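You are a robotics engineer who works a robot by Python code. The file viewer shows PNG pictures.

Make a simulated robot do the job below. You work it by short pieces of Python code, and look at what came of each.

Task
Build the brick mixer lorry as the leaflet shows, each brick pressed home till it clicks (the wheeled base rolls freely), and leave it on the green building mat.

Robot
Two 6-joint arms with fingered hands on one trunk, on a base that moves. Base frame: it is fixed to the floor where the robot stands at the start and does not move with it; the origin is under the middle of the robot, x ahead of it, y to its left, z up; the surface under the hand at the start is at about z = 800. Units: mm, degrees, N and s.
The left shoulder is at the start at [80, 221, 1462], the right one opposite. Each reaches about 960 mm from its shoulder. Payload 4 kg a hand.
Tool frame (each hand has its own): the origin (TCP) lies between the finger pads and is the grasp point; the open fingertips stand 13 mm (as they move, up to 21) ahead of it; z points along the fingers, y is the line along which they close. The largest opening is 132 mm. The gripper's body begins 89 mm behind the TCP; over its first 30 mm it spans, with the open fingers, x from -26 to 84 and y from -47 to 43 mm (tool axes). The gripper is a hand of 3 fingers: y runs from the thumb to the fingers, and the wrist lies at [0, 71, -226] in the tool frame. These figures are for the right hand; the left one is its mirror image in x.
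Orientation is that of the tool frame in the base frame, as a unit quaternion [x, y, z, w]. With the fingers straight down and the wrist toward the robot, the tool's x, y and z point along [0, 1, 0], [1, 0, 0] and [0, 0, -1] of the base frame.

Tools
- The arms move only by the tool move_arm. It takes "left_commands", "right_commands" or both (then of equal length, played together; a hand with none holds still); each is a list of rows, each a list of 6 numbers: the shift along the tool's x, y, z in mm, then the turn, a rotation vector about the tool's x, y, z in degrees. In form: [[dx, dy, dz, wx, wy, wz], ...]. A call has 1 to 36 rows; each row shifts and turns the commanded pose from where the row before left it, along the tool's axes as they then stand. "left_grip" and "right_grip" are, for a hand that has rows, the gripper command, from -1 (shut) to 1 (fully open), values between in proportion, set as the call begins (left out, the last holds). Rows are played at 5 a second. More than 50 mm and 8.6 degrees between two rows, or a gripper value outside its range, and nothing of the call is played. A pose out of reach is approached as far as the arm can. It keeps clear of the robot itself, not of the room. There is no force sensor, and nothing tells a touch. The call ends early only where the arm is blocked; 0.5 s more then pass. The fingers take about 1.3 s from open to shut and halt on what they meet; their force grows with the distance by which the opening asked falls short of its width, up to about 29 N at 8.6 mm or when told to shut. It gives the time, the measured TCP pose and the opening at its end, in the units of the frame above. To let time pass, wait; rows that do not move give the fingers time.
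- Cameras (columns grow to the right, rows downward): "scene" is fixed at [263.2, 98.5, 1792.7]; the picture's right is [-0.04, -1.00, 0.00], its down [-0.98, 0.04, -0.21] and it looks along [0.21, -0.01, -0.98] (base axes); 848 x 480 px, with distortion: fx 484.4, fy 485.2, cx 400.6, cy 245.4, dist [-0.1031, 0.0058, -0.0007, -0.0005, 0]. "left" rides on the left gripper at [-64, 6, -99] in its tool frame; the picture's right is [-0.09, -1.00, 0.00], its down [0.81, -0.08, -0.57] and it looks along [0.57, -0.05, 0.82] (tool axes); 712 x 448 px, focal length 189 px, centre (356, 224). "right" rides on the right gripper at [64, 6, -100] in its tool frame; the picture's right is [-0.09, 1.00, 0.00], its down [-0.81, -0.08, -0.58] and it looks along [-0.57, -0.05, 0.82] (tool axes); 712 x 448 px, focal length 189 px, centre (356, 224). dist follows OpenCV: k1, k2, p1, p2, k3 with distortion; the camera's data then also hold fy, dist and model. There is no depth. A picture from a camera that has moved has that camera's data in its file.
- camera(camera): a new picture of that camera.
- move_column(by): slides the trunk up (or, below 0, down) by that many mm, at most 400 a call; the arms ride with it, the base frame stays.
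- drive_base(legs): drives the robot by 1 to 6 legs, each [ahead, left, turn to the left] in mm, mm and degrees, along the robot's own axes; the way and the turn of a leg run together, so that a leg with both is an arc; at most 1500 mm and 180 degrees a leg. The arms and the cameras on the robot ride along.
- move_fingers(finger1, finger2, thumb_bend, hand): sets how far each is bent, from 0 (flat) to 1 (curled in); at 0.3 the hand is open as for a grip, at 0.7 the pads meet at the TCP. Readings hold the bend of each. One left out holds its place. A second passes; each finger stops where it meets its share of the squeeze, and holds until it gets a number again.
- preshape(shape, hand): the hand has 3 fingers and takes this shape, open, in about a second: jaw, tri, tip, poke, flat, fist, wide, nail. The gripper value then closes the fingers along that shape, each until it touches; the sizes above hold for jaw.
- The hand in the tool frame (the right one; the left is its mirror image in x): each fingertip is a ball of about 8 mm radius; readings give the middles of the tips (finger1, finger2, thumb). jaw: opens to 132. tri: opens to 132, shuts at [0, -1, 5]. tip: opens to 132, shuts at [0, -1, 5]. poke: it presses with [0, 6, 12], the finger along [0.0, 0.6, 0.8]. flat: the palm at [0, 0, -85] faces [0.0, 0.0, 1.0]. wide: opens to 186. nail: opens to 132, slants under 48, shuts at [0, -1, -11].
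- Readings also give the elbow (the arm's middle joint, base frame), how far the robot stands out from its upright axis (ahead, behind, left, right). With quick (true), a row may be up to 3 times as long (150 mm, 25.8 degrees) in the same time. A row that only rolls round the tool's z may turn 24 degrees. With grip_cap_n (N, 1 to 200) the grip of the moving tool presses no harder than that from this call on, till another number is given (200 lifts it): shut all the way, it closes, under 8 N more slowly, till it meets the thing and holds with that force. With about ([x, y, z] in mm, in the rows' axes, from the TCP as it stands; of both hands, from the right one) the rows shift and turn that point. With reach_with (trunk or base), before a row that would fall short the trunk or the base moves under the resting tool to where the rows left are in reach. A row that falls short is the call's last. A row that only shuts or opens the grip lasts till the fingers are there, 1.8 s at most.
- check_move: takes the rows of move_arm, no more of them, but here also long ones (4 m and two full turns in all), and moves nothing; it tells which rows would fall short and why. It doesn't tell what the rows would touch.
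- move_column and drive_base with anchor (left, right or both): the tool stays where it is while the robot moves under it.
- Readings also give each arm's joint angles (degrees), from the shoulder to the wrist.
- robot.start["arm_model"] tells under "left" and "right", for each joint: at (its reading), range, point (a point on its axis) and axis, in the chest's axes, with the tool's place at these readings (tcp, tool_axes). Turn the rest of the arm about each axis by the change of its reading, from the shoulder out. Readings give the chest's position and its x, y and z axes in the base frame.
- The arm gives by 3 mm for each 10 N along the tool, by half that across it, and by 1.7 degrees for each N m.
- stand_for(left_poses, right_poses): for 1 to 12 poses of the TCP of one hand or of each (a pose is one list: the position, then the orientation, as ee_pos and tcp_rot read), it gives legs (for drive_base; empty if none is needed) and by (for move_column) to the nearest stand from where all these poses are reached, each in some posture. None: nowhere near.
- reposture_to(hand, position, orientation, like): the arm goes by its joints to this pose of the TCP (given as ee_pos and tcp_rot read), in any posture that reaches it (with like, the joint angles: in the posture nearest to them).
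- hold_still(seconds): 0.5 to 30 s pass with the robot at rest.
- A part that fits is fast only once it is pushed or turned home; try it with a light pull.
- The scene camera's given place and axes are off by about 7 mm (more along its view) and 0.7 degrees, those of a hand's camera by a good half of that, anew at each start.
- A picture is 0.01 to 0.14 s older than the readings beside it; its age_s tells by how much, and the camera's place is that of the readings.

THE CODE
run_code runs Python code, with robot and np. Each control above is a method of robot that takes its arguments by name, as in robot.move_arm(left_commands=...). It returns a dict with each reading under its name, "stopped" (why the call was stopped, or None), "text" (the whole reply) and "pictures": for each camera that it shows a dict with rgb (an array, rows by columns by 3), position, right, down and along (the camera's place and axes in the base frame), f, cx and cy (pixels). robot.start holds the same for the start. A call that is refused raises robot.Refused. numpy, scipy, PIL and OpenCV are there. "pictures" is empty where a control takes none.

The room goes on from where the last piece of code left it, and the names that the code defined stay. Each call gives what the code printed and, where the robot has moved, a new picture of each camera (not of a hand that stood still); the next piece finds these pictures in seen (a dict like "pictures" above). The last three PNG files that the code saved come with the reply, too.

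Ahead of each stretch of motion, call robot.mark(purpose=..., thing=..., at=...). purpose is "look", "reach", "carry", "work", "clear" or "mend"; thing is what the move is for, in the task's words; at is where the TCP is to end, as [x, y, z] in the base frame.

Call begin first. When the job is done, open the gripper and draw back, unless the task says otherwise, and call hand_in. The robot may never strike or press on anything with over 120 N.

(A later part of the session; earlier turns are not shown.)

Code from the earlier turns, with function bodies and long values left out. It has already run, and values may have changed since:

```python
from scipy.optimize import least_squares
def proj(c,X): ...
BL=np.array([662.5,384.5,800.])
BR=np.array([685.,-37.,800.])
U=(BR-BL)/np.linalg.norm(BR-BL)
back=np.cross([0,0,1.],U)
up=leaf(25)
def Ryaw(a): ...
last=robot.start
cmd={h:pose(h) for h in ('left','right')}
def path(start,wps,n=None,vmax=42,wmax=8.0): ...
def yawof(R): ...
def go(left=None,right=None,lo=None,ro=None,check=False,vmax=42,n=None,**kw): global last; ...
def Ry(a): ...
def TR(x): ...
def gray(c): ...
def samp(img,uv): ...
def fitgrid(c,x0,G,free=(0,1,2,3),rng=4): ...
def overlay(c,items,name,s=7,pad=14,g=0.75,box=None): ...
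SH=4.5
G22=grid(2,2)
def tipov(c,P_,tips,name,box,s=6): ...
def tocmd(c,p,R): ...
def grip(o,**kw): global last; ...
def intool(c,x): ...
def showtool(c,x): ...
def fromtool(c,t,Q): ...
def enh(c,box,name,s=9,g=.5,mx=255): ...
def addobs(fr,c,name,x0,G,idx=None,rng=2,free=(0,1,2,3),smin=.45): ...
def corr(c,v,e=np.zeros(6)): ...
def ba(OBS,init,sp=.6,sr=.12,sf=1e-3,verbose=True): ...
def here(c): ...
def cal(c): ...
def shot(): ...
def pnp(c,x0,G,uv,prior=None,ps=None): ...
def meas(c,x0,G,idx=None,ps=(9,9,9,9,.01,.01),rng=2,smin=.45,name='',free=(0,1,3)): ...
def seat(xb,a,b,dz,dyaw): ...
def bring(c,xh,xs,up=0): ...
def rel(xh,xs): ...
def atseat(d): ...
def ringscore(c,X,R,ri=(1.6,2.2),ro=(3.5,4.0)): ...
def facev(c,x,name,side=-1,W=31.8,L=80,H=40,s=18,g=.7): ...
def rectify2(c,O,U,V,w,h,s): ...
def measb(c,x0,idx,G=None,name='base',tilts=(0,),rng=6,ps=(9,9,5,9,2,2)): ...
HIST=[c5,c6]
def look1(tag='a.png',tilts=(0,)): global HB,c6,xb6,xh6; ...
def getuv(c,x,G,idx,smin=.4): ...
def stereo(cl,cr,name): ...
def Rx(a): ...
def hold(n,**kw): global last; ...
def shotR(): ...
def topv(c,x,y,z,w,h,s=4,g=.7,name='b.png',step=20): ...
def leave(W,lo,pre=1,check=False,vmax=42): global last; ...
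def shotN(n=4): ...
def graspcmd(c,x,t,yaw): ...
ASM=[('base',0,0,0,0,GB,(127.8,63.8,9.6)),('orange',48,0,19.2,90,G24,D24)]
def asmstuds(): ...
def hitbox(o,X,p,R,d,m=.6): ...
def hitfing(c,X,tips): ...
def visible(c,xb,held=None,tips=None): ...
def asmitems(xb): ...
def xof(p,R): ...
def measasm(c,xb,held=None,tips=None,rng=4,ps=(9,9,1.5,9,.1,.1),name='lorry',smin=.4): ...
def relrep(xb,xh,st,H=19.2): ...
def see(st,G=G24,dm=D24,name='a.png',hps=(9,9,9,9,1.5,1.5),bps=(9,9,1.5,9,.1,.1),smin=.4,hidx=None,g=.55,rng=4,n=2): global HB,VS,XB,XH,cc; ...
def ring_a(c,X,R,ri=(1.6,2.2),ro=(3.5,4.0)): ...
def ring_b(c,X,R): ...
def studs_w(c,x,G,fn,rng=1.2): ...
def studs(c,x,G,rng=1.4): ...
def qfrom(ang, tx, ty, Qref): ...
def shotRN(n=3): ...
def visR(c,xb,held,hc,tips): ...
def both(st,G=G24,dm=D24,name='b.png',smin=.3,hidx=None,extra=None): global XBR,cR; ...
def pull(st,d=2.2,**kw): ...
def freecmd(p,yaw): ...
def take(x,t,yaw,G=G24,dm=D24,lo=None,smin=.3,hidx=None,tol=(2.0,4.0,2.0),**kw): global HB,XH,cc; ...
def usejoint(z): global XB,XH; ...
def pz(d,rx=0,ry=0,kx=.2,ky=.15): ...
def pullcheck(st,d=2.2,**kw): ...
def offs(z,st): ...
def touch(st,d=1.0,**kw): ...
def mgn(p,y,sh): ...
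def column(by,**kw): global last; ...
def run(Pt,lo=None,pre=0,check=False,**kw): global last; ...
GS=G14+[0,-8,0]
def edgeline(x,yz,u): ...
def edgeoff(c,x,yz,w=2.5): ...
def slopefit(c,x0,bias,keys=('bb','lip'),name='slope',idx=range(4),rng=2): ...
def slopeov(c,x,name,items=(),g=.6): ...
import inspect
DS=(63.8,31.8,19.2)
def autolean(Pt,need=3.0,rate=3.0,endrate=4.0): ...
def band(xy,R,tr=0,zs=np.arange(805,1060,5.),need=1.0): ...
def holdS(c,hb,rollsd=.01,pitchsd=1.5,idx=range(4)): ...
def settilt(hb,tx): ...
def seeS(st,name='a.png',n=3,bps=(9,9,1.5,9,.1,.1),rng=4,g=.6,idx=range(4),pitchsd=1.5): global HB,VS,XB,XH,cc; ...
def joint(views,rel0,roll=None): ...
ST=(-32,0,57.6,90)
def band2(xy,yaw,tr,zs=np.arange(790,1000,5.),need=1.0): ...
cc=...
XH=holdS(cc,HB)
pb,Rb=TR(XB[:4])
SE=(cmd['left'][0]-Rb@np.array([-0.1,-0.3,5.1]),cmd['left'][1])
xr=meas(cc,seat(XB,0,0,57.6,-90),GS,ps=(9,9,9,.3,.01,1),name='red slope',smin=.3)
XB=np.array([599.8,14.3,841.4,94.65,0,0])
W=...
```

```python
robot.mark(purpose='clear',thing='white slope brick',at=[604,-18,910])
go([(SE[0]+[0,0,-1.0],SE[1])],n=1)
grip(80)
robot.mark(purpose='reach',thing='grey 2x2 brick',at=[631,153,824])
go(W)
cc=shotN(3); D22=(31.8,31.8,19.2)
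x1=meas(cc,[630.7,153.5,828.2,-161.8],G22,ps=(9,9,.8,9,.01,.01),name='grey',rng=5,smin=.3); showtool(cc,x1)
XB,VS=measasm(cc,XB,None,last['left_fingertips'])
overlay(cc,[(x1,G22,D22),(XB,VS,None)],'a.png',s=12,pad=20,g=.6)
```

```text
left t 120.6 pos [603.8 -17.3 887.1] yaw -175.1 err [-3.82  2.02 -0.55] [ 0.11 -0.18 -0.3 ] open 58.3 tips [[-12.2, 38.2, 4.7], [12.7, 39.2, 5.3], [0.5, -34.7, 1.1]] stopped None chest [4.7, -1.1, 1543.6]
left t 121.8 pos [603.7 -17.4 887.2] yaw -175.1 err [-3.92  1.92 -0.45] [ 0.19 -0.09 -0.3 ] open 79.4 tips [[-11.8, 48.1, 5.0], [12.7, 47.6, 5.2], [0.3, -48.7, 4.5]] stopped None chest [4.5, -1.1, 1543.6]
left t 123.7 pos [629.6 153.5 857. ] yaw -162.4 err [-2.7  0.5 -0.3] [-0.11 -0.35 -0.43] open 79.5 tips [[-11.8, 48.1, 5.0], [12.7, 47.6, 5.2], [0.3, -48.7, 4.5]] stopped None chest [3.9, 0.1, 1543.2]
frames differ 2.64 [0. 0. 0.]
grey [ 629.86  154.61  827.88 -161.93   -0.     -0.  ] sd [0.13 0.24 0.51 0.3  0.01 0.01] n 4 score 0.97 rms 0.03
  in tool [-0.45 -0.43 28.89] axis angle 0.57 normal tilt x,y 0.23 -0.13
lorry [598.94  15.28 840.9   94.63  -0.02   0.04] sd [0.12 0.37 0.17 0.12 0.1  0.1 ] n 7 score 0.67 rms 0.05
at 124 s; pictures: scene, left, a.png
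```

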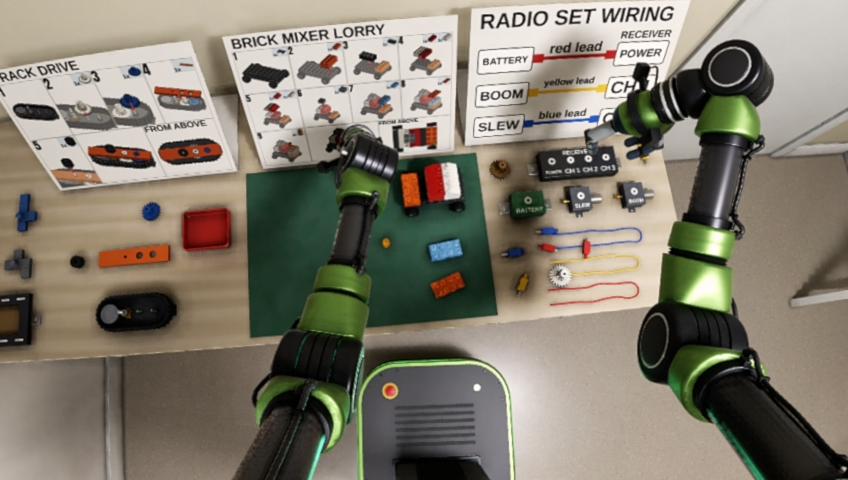

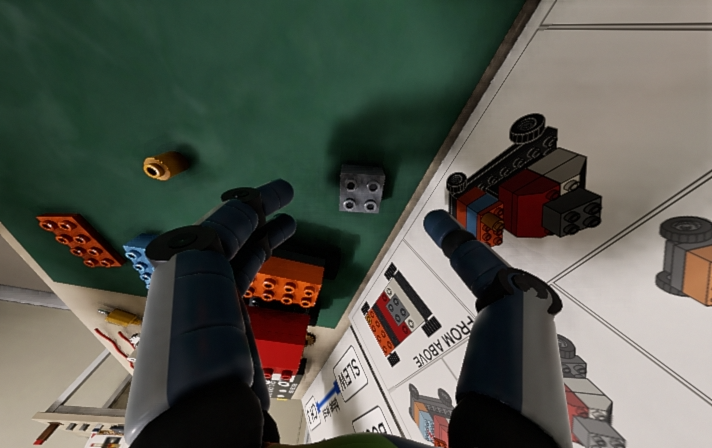

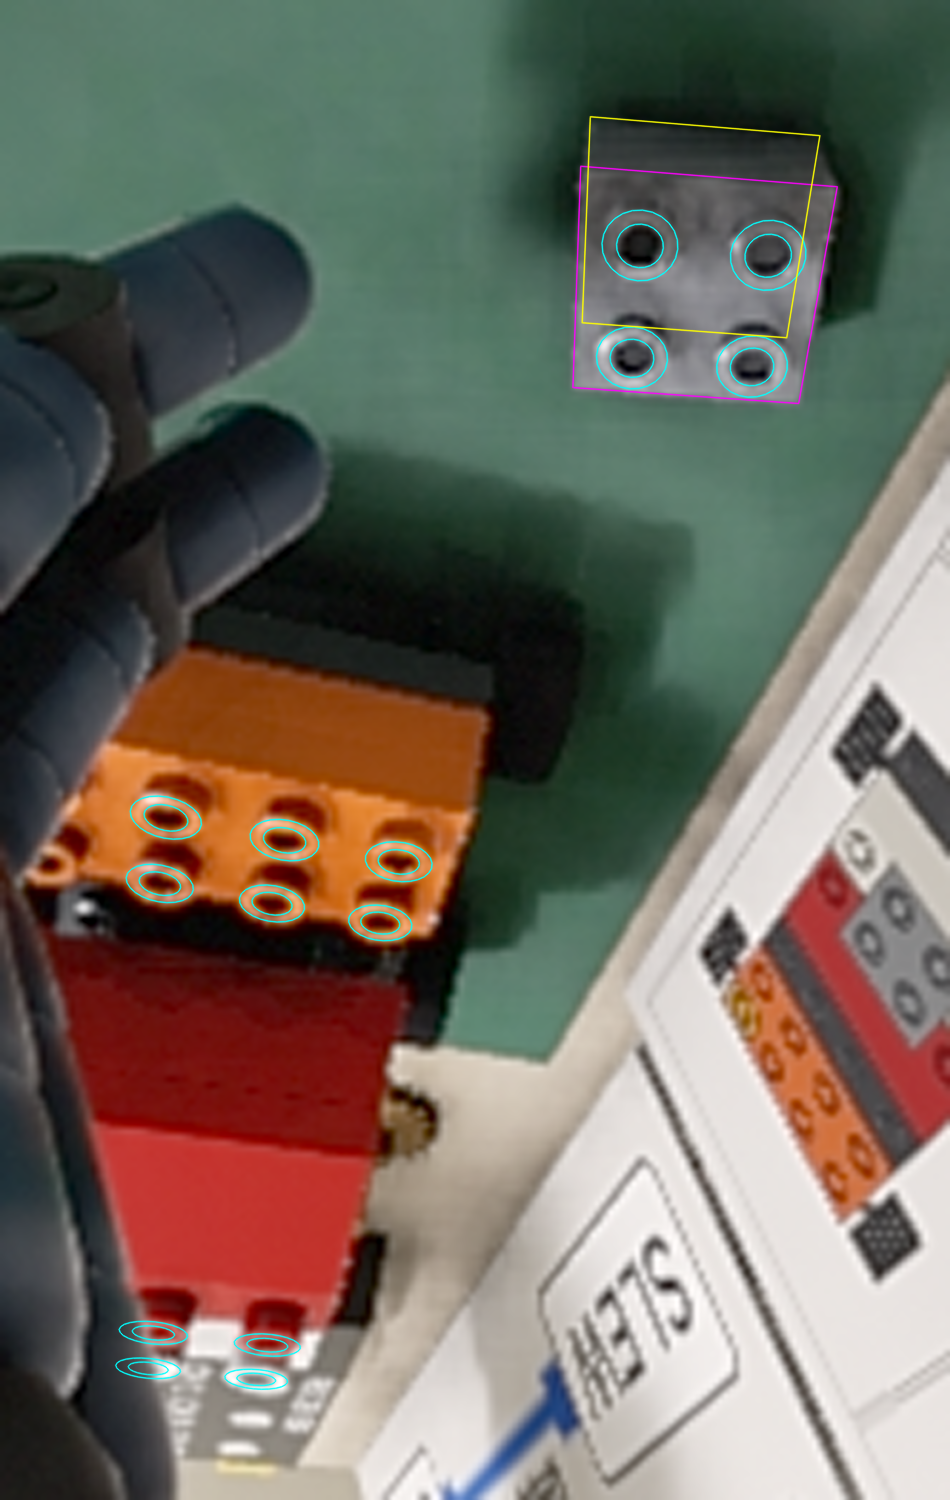

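```python
x1[2]=827.75
go([graspcmd(cc,x1,(0,0.8,-2.8),-161.9)],lo=52,vmax=14)
cc=shotN(3); x1=meas(cc,x1,G22,ps=(9,9,1.0,9,.01,.01),name='grey',rng=3,smin=.3); showtool(cc,x1)
XB,VS=measasm(cc,XB,None,last['left_fingertips'])
overlay(cc,[(x1,G22,D22)],'a.png',s=16,pad=25,g=.6)
```

```text
left t 124.9 pos [631.5 154.7 825.4] yaw -162.0 err [-1.93  0.98 -0.08] [-0.06 -0.42 -0.61] open 50.2 tips [[-11.8, 33.3, 5.5], [12.1, 33.2, 4.9], [0.4, -34.0, 4.1]] stopped None chest [3.7, 0.1, 1543.2]
frames differ 3.89 [0. 0. 0.]
grey [ 630.55  153.58  828.99 -162.02    0.     -0.  ] sd [0.14 0.27 0.43 0.28 0.01 0.01] n 4 score 0.99 rms 0.09
  in tool [-0.11  1.09 -2.65] axis angle -0.09 normal tilt x,y 0.19 -0.24
lorry [599.35  13.2  841.54  94.2   -0.     0.  ] sd [0.51 2.35 0.97 0.53 0.1  0.1 ] n 2 score 0.88 rms 0.02
at 125 s; pictures: scene, left, a.png
```

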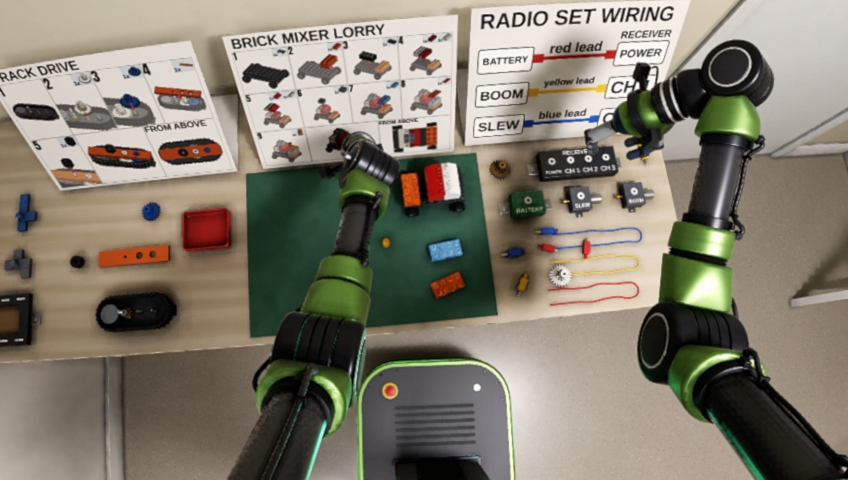

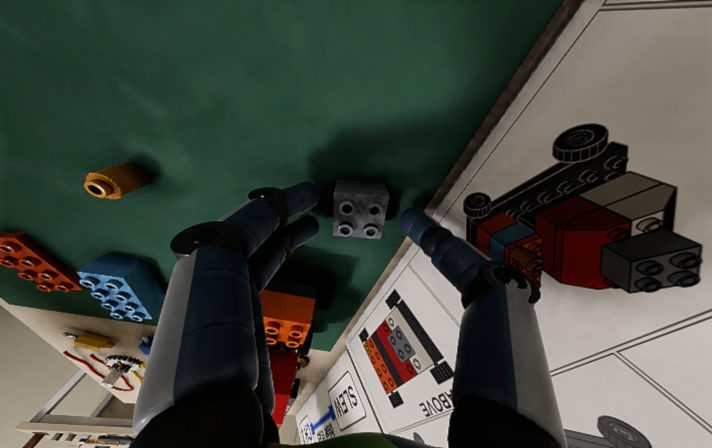

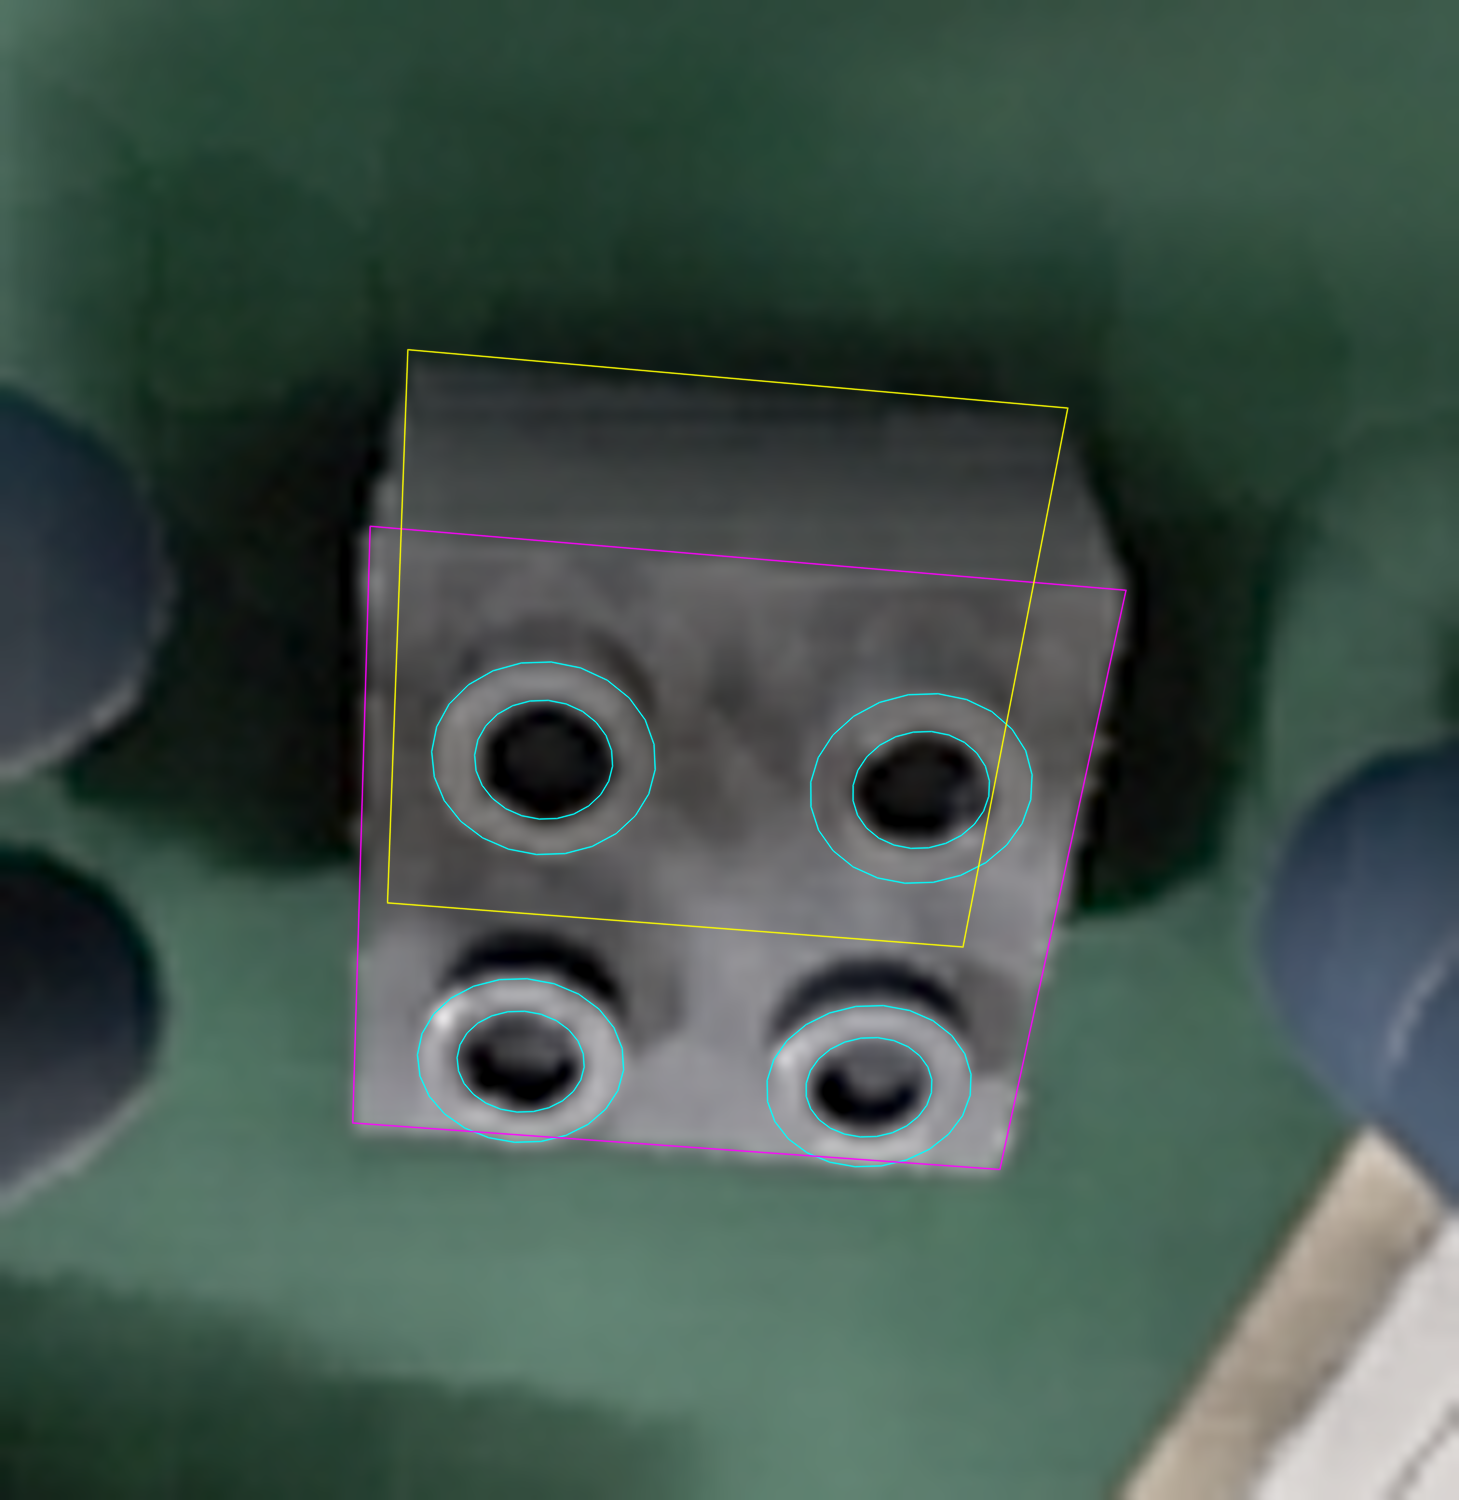

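```python
XB=np.array([599.3,14.6,841.3,94.63,0,0])
def bedges(dm):
    L,Wd,H=dm; l=L/2; w=Wd/2   # local x = tool y (closing), local y = tool x
    return {'bb':((-l*.7,-w,-SH-H),(l*.7,-w,-SH-H)),'bt':((-l*.7,-w,-SH),(l*.7,-w,-SH)),'ft':((-l*.25,w,-SH),(l*.25,w,-SH))}
def eoff(c,x,e,w=2.0):
    p,R=TR(x); a,b=np.array(e); X=p+(a+np.linspace(0,1,25)[:,None]*(b-a))@R.T; uv=proj(c,X)
    t=uv[-1]-uv[0]; t/=np.linalg.norm(t); n=np.array([-t[1],t[0]]); n*=np.sign(n[np.argmax(abs(n))])
    s=np.arange(-w-1,w+1.01,.1); pr=np.array([[samp(c['rgb'][...,k].astype(float),uv+a_*n).mean() for k in range(3)] for a_ in s])
    g=np.linalg.norm(pr[14:]-pr[:-14],axis=1); sm=s[7:-7]; wt=np.clip(g-.6*g.max(),0,None); o=(wt@sm)/wt.sum()
    return uv[12]+o*n,n,o,g.max()
cpre=cc; xpre=x1.copy(); EB=bedges(D22); B22={k:eoff(cc,x1,e)[2] for k,e in EB.items()}; print(B22)
uv0,_=studs(cc,x1,G22); p_,R_=TR(x1); SB=uv0-proj(cc,p_+G22@R_.T)
def boxfit(c,x0,G,EB,B,SB=0,name='box',ts=2.0,keys=None):
    x0=np.r_[x0,np.zeros(6-len(x0))]; x=meas(c,x0,G,ps=(9,9,3,9,ts,ts),name=name+' studs',rng=2,smin=.3); uv,S=studs(c,x,G); uv=uv-SB
    keys=keys or list(EB)
    for it in range(2):
        E_={k:eoff(c,x,EB[k]) for k in keys}
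        def res(x):
            p,R=TR(x); r=[((proj(c,p+G@R.T)-uv)/.1).ravel()]
            for k in keys: r.append([((E_[k][0]-proj(c,(p+R@np.mean(EB[k],0))[None])[0])@E_[k][1]-B[k])/.2])
            return np.concatenate(r+[(x[4:]-x0[4:])/ts])
        r=least_squares(res,x,loss='soft_l1',f_scale=1.5); x=r.x
    print(name,x,'sd',np.sqrt(np.diag(np.linalg.inv(r.jac.T@r.jac))),'edge res',r.fun[2*len(G):-2]*.2); return x
grip(0)
cc=shotN(4); XH=boxfit(cc,x1,G22,EB,B22,SB); showtool(cc,XH); HB=intool(cc,XH)
overlay(cc,[(XH,G22,D22)],'a.png',s=16,pad=25,g=.6)
```

```text
{'bb': np.float64(1.0113488850315029), 'bt': np.float64(0.15742746715475237), 'ft': np.float64(0.21676563268796412)}
left t 126.6 pos [631.3 154.7 825.2] yaw -162.0 err [-2.13  0.98 -0.28] [-0.06 -0.42 -0.61] open 27.9 tips [[-11.6, 22.6, 5.2], [12.0, 22.6, 5.4], [-0.5, -20.1, 2.0]] stopped None chest [3.8, 0.1, 1543.2]
frames differ 5.33 [0. 0. 0.]
box studs [ 629.65  152.98  829.79 -161.51    0.2     2.06] sd [0.15 0.31 0.49 0.32 0.7  0.74] n 4 score 0.98 rms 0.05
box [ 629.57  153.14  830.05 -161.19   -0.05    3.25] sd [0.08 0.15 0.25 0.24 0.28 0.51] edge res [-0.07 -0.22  0.12]
  in tool [ 0.07  2.01 -3.94] axis angle 0.75 normal tilt x,y 0.26 3.02
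at 127 s; pictures: scene, left, a.png
```

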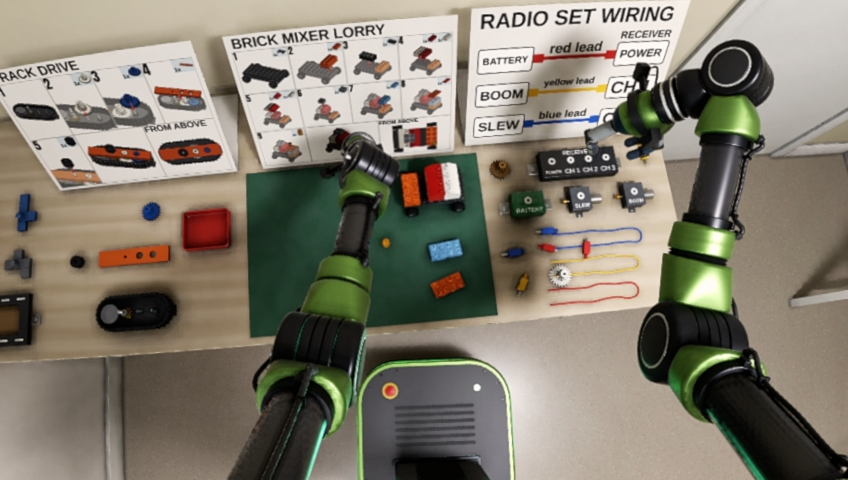

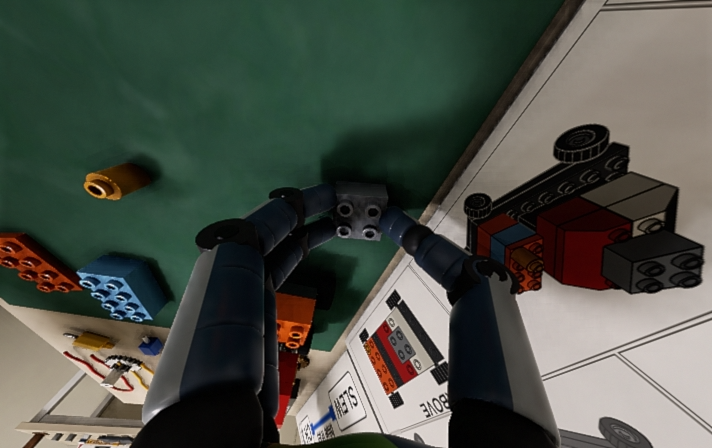

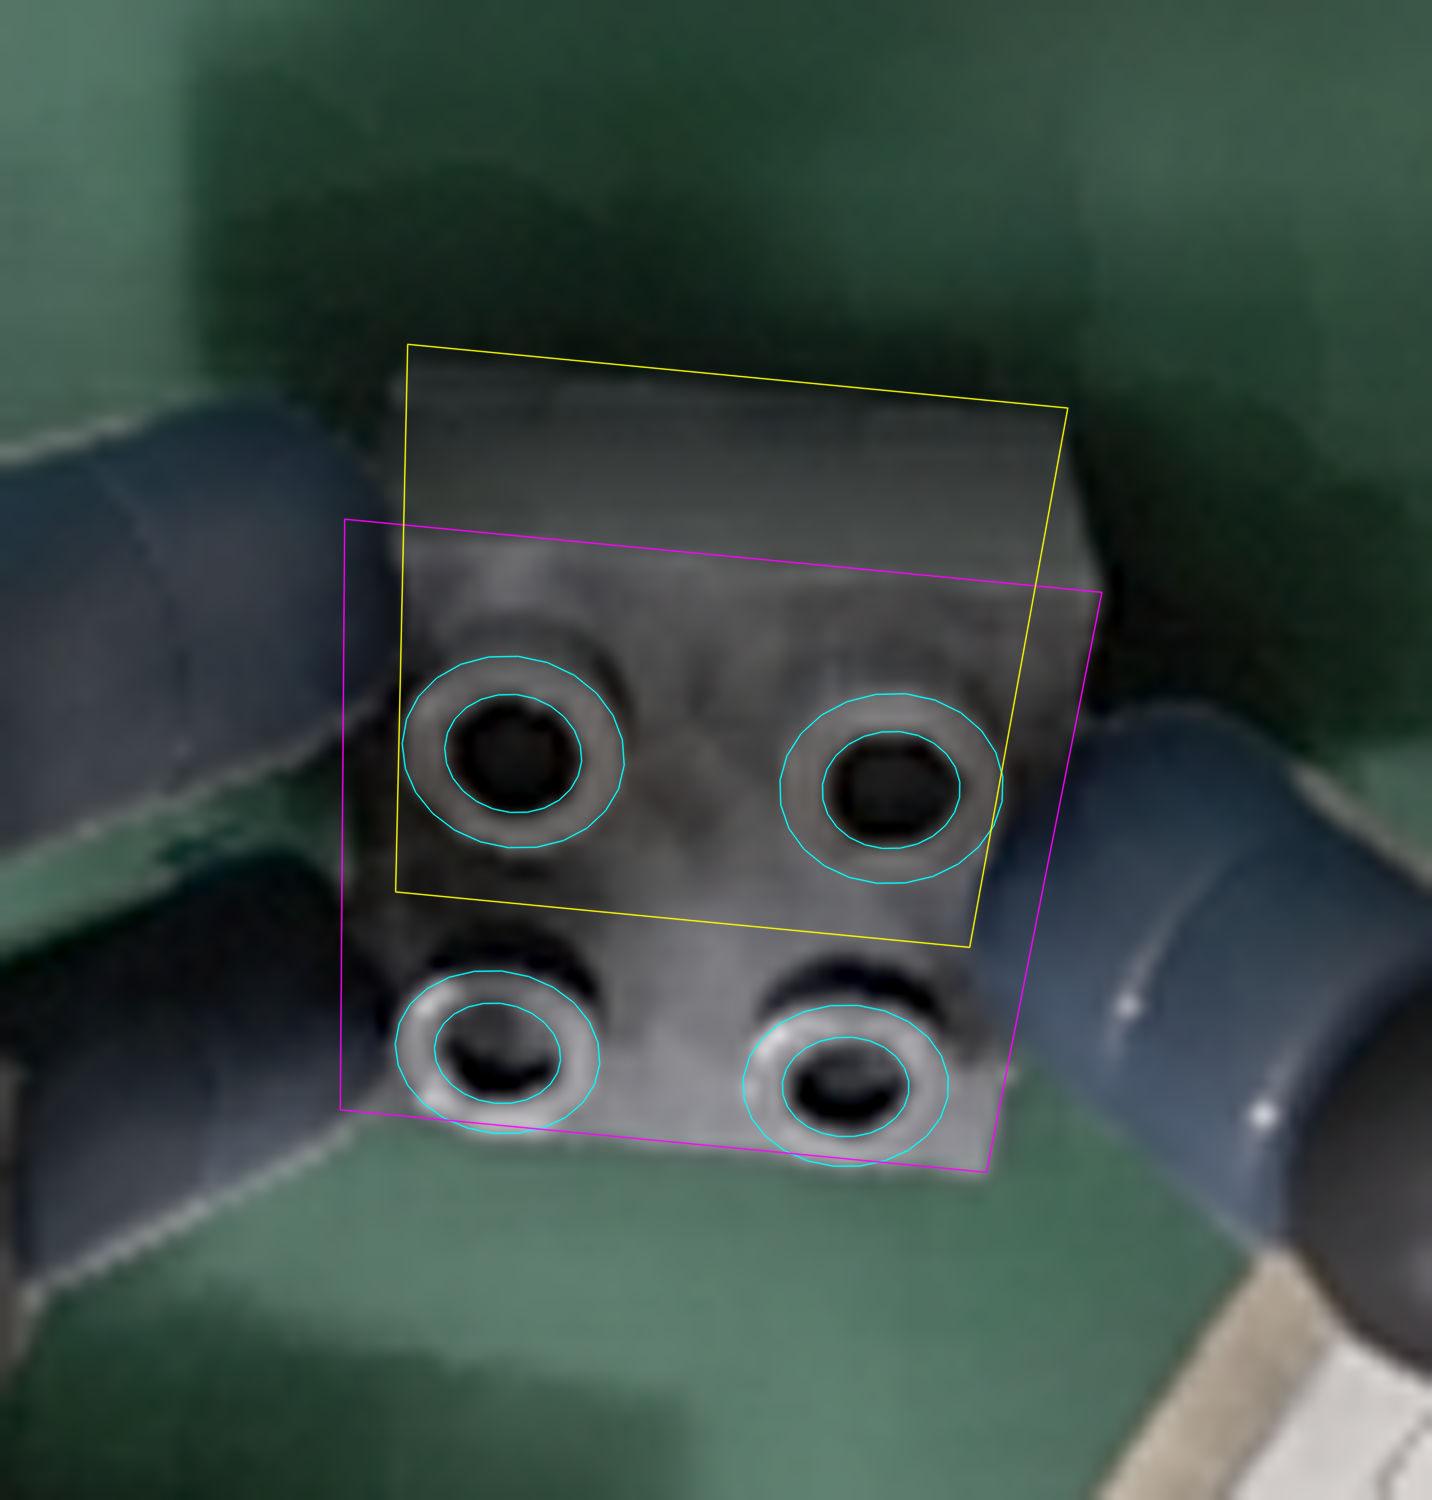

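```python
ST=(-16,0,76.8,90)
xs=seat(XB,*ST); SE=bring(cc,XH,xs); print(SE[0],yawof(SE[1]))
p0,R0=cmd['left']
W=[(p0+[-1,-2,30],R0),(np.array([618,95,915.]),Ryaw(-168)),(SE[0]+[0,18,27],SE[1]),(SE[0]+[0,0,17],SE[1])]
for p,R in path(cmd['left'],W): print(p.round(0))
robot.mark(purpose='carry',thing='grey 2x2 brick',at=[601,-1,914])
go(W)
def seeB(st,G,dm,name='a.png',n=3,bps=(9,9,1.5,9,.1,.1),rng=4,g=.6,ts=.7,zs=.5):
    global cc,XH,XB,HB,VS
    cc=shotN(n); HIST.append(cc)
    XH=meas(cc,fromtool(cc,*HB),G,ps=(9,9,zs,9,ts,ts),name='held',rng=2,smin=.3); showtool(cc,XH); HB=intool(cc,XH)
    XB,VS=measasm(cc,XB,(XH,dm),last['left_fingertips'],ps=bps,rng=rng); relrep(XB,XH,st,dm[2])
    overlay(cc,[(XH,G,dm),(XB,VS,None)],name,s=10,g=g,pad=20)
HBg=HB
seeB(ST,G22,D22)
z=both(ST,G22,D22); print(offs(z,ST))
```

```text
[604.33  -1.28 913.42] -175.58923689708888
[633. 153. 845.]
[629. 141. 878.]
[621. 110. 906.]
[614.  78. 924.]
[606.  41. 937.]
[604.  12. 939.]
[604.  -1. 930.]
left t 128.5 pos [599.2  -0.1 929.8] yaw -175.5 err [-5.13  1.18 -0.62] [0.29 0.03 0.04] open 27.8 tips [[-11.6, 22.6, 5.2], [12.0, 20.8, 5.1], [-0.5, -20.1, 2.0]] stopped None chest [5.7, -2.5, 1543.6]
frames differ 2.68 [0. 0. 0.]
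held [ 599.57   -2.63  933.43 -174.89   -0.24   -0.77] sd [0.05 0.25 0.36 0.31 0.5  0.55] n 4 score 0.99 rms 0.07
  in tool [ 0.28  1.91 -3.66] axis angle 0.73 normal tilt x,y 0.01 2.59
lorry [600.32  13.45 841.28  94.45   0.03   0.17] sd [0.09 0.06 0.28 0.08 0.1  0.16] n 11 score 0.72 rms 0.25
  from seat (lorry axes): top [-0.24  2.05 15.3 ] bottom [-0.07  2.36 15.31] rot [ 0.74 -0.41  0.65]
R lorry [601.73   7.21 843.67  93.59   0.03  -1.62] sd [0.64 0.71 1.33 0.6  0.46 0.63] n 7 score 0.74 rms 0.19
rel [-16.07   2.1   92.69  90.79  -0.73  -0.96] sd [0.23 0.2  0.26 0.31 0.65 0.51] rms 0.21789265069823988
[-0.07  2.1  15.89]
at 129 s; pictures: scene, left, a.png, b.png
```

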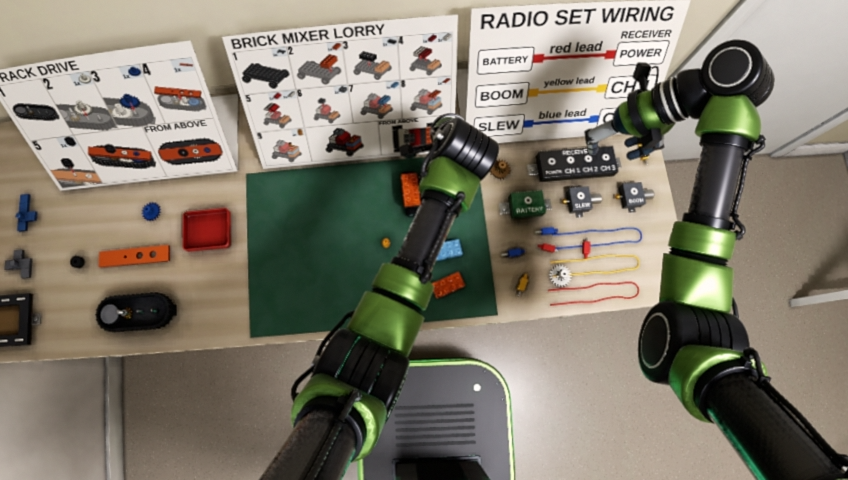

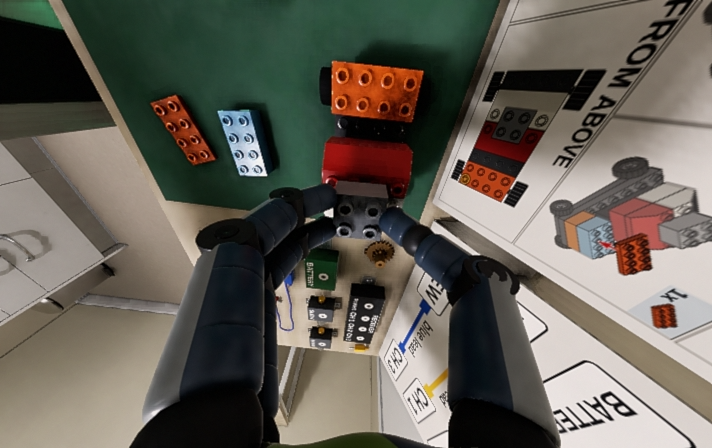

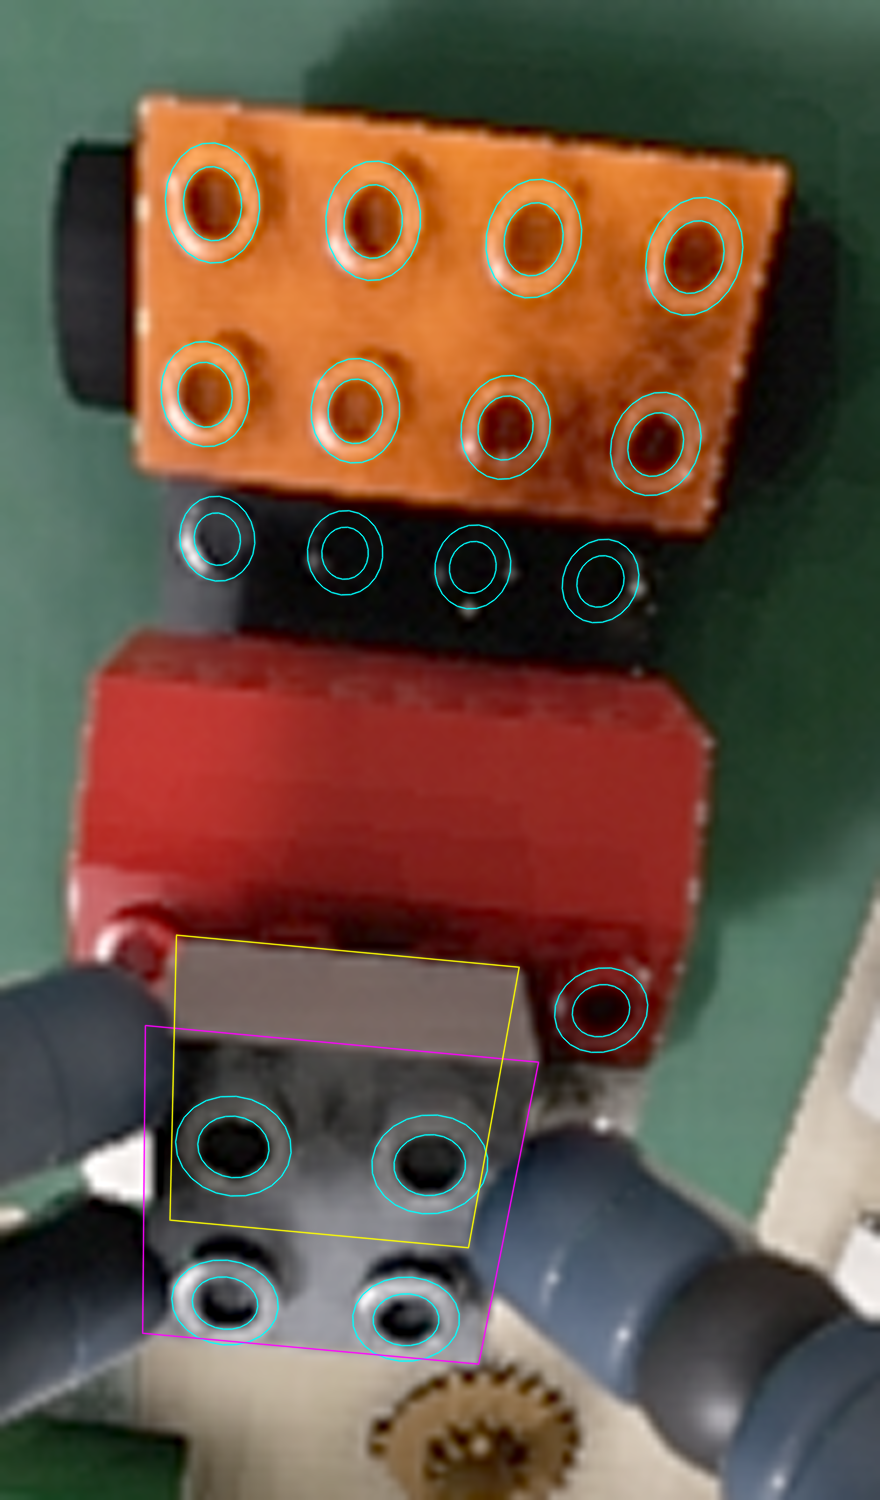

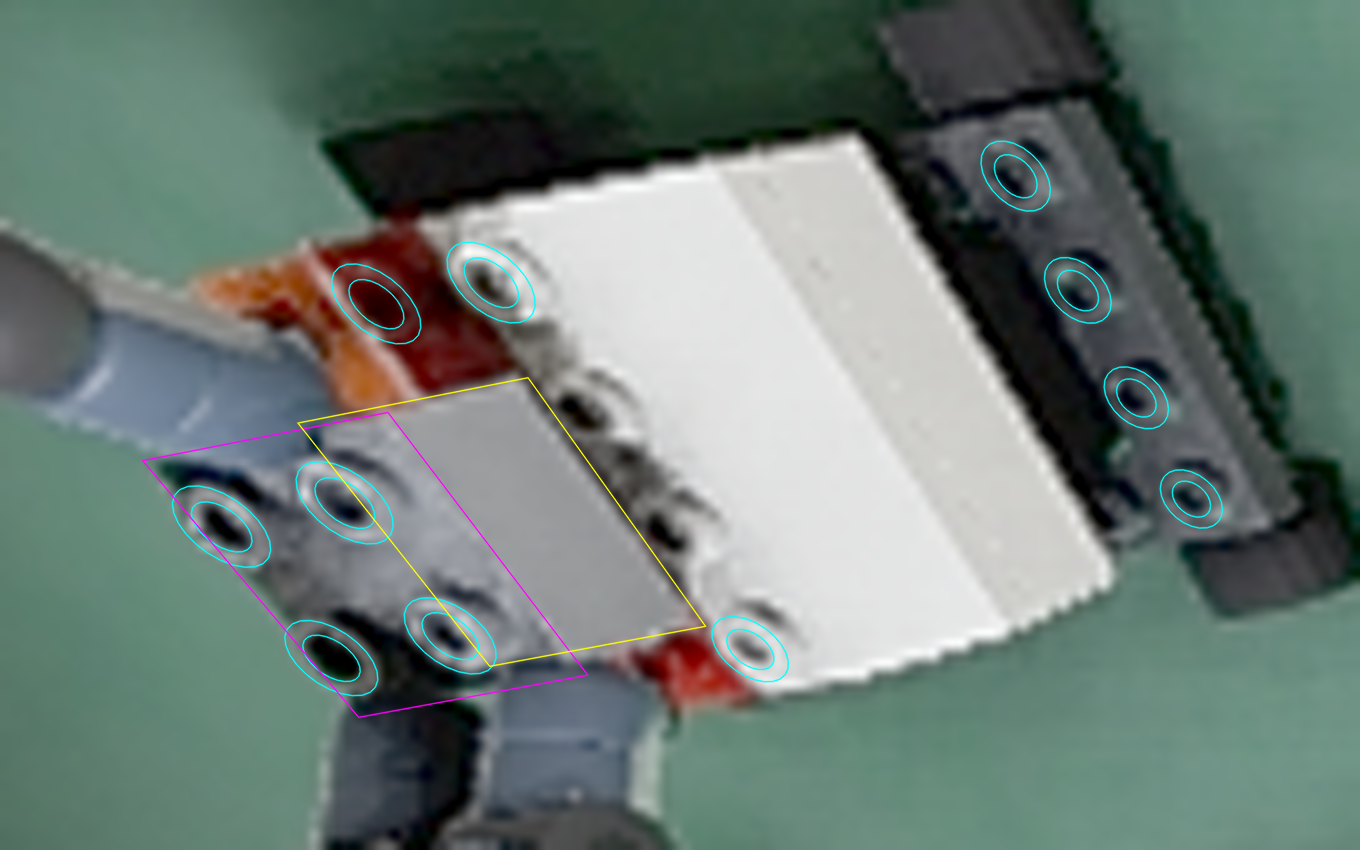

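```python
xh=XH.copy(); xh[5]=-0.7
xs=seat(XB,*ST); SE=bring(cc,xh,xs)
go([(SE[0]+[0,0,6.3],SE[1])],vmax=5)
seeB(ST,G22,D22,n=4)
z=both(ST,G22,D22); print(offs(z,ST))
```

```text
left t 129.4 pos [603.2  -0.5 921.3] yaw -176.5 err [-3.18  0.68 -0.09] [ 0.39  0.18 -0.27] open 27.8 tips [[-11.6, 22.6, 5.2], [12.0, 20.8, 5.1], [-0.5, -20.1, 2.0]] stopped None chest [5.5, -2.2, 1543.6]
frames differ 0.79 [0. 0. 0.]
held [ 601.21   -2.7   926.01 -175.72   -0.18   -0.23] sd [0.05 0.23 0.34 0.29 0.48 0.52] n 4 score 0.98 rms 0.04
  in tool [ 0.3   1.9  -3.61] axis angle 0.77 normal tilt x,y -0.00 2.53
lorry [599.58  13.62 842.37  94.36   0.03   0.  ] sd [0.09 0.04 0.29 0.09 0.1  0.1 ] n 9 score 0.68 rms 0.16
  from seat (lorry axes): top [-0.4  -0.34  6.84] bottom [-0.33 -0.26  6.84] rot [ 0.19 -0.18 -0.08]
R lorry [600.6    6.81 843.82  94.85   0.85  -1.7 ] sd [0.64 0.71 1.43 0.58 0.39 0.64] n 6 score 0.62 rms 0.12
rel [-15.81   0.14  84.22  89.85   0.23   0.07] sd [0.23 0.29 0.23 0.28 0.72 0.57] rms 0.1372871901587396
[0.19 0.14 7.42]
at 129 s; pictures: scene, left, a.png, b.png
```

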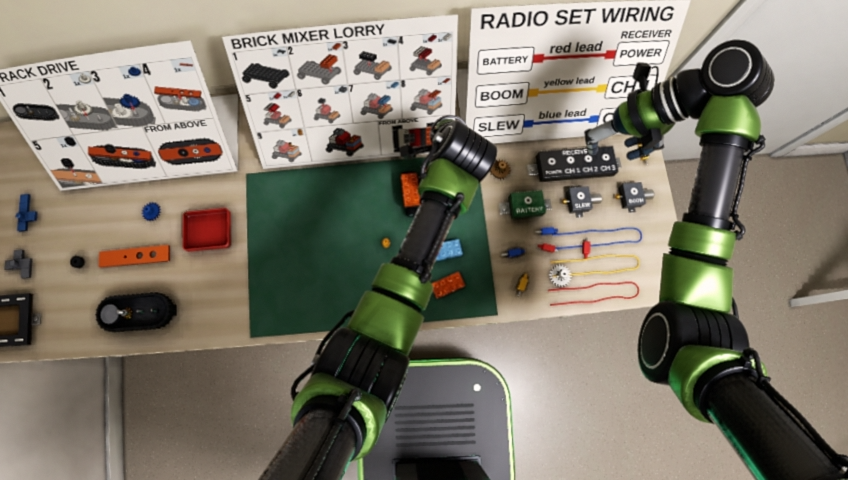

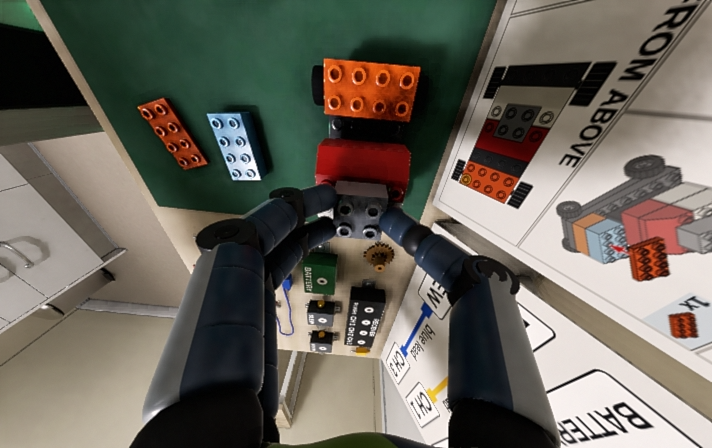

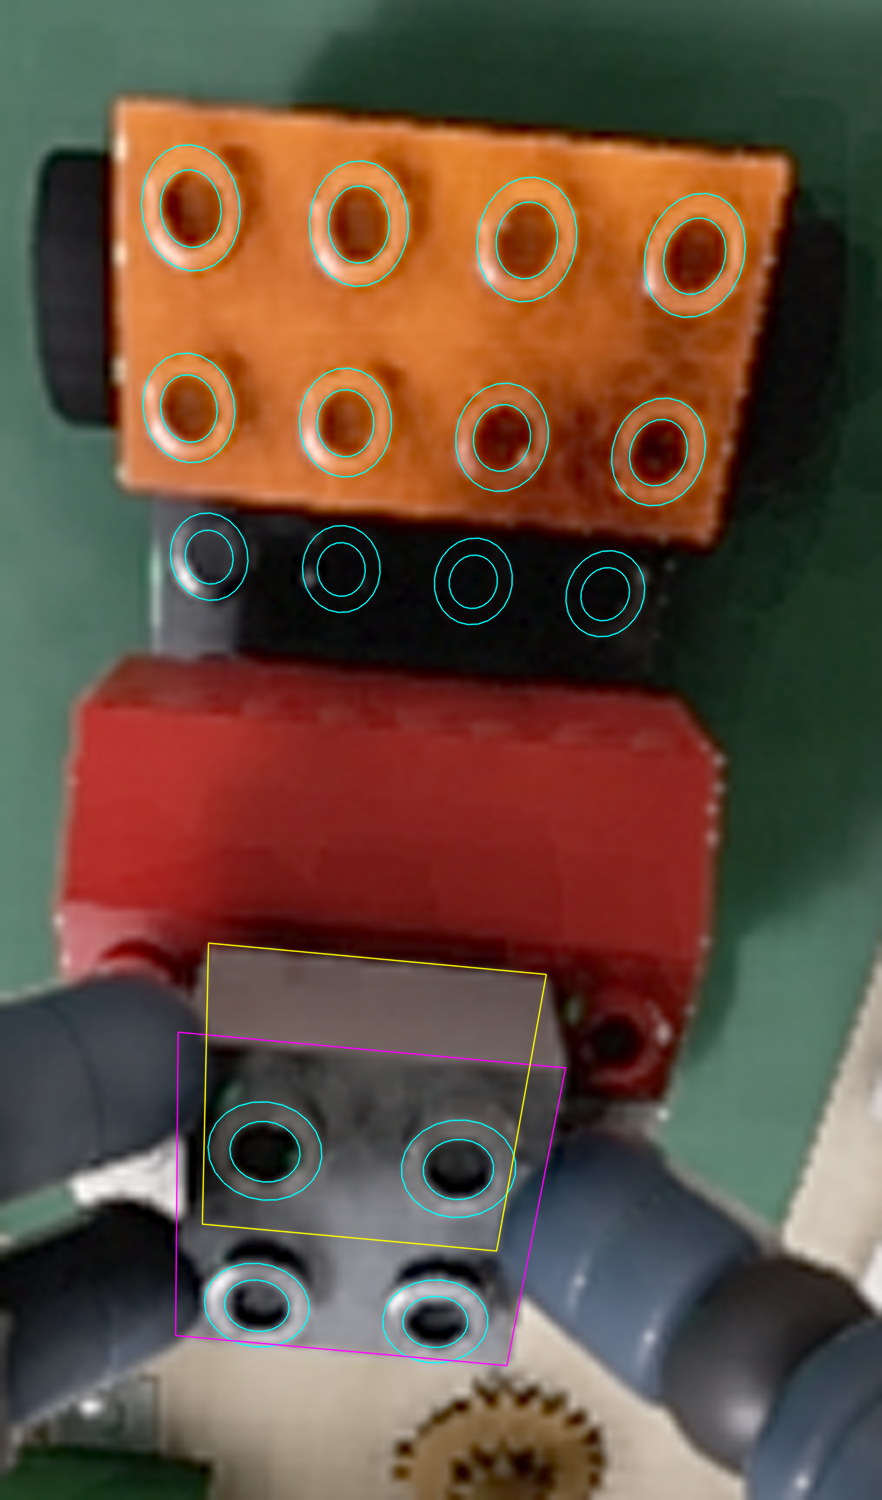

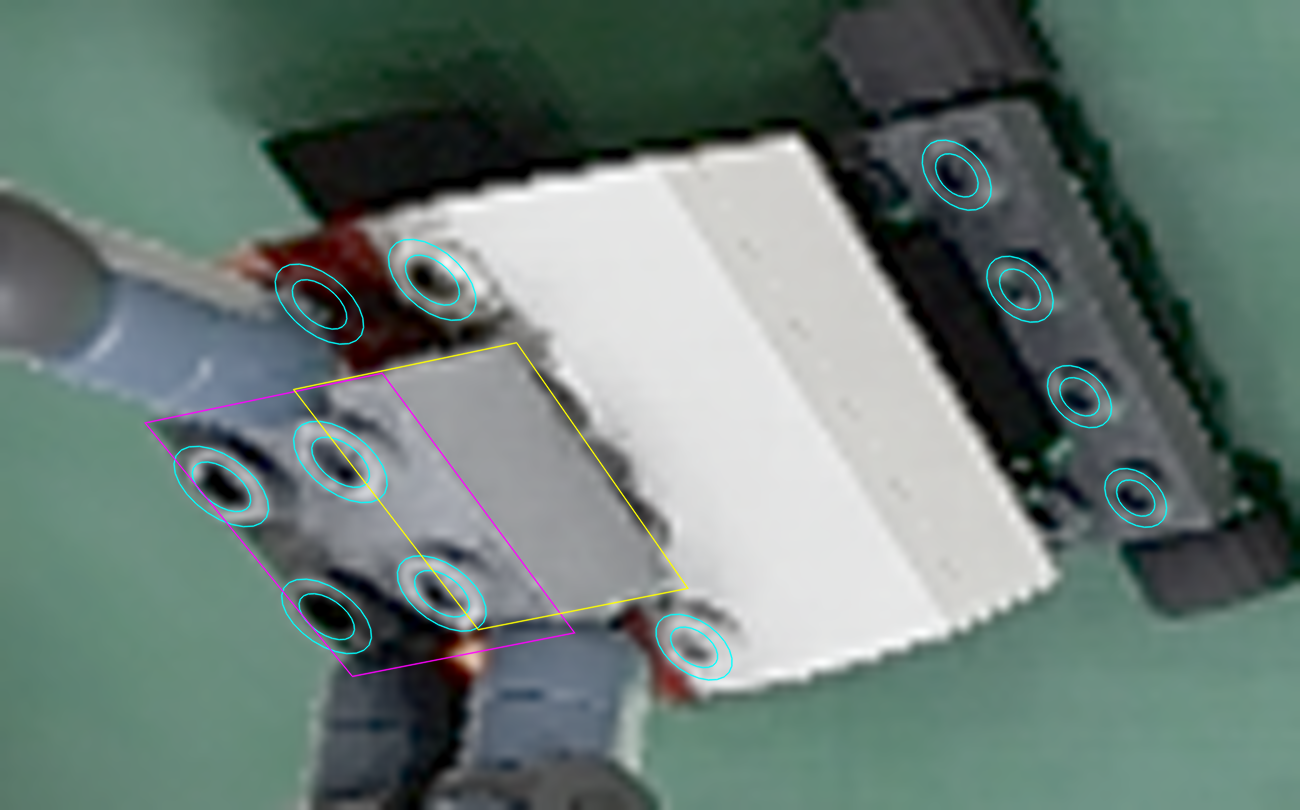

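```python
ex=np.array([[-8,-24,57.6]])
xb2=meas(cc,XB,np.vstack([VS,ex]),ps=(9,9,1.5,9,.1,.1),rng=1,name='lorry+',smin=.35); relrep(xb2,XH,ST)
z=both(ST,G22,D22,extra=ex); o=offs(z,ST); print(o)
```

```text
lorry+ [599.63  13.63 842.26  94.5    0.31   0.05] sd [0.12 0.05 0.23 0.09 0.28 0.1 ] n 10 score 0.68 rms 0.30
  from seat (lorry axes): top [-0.47  0.15  6.94] bottom [-0.38  0.12  6.94] rot [-0.08 -0.23 -0.22]
R lorry [600.61   6.81 843.84  94.84   0.84  -1.71] sd [0.64 0.71 1.43 0.58 0.39 0.64] n 6 score 0.62 rms 0.13
rel [-15.93   0.79  84.5   89.66  -0.48   0.35] sd [0.19 0.29 0.21 0.29 0.69 0.59] rms 0.18641386247869687
[0.07 0.79 7.7 ]
at 129 s; pictures: b.png
```

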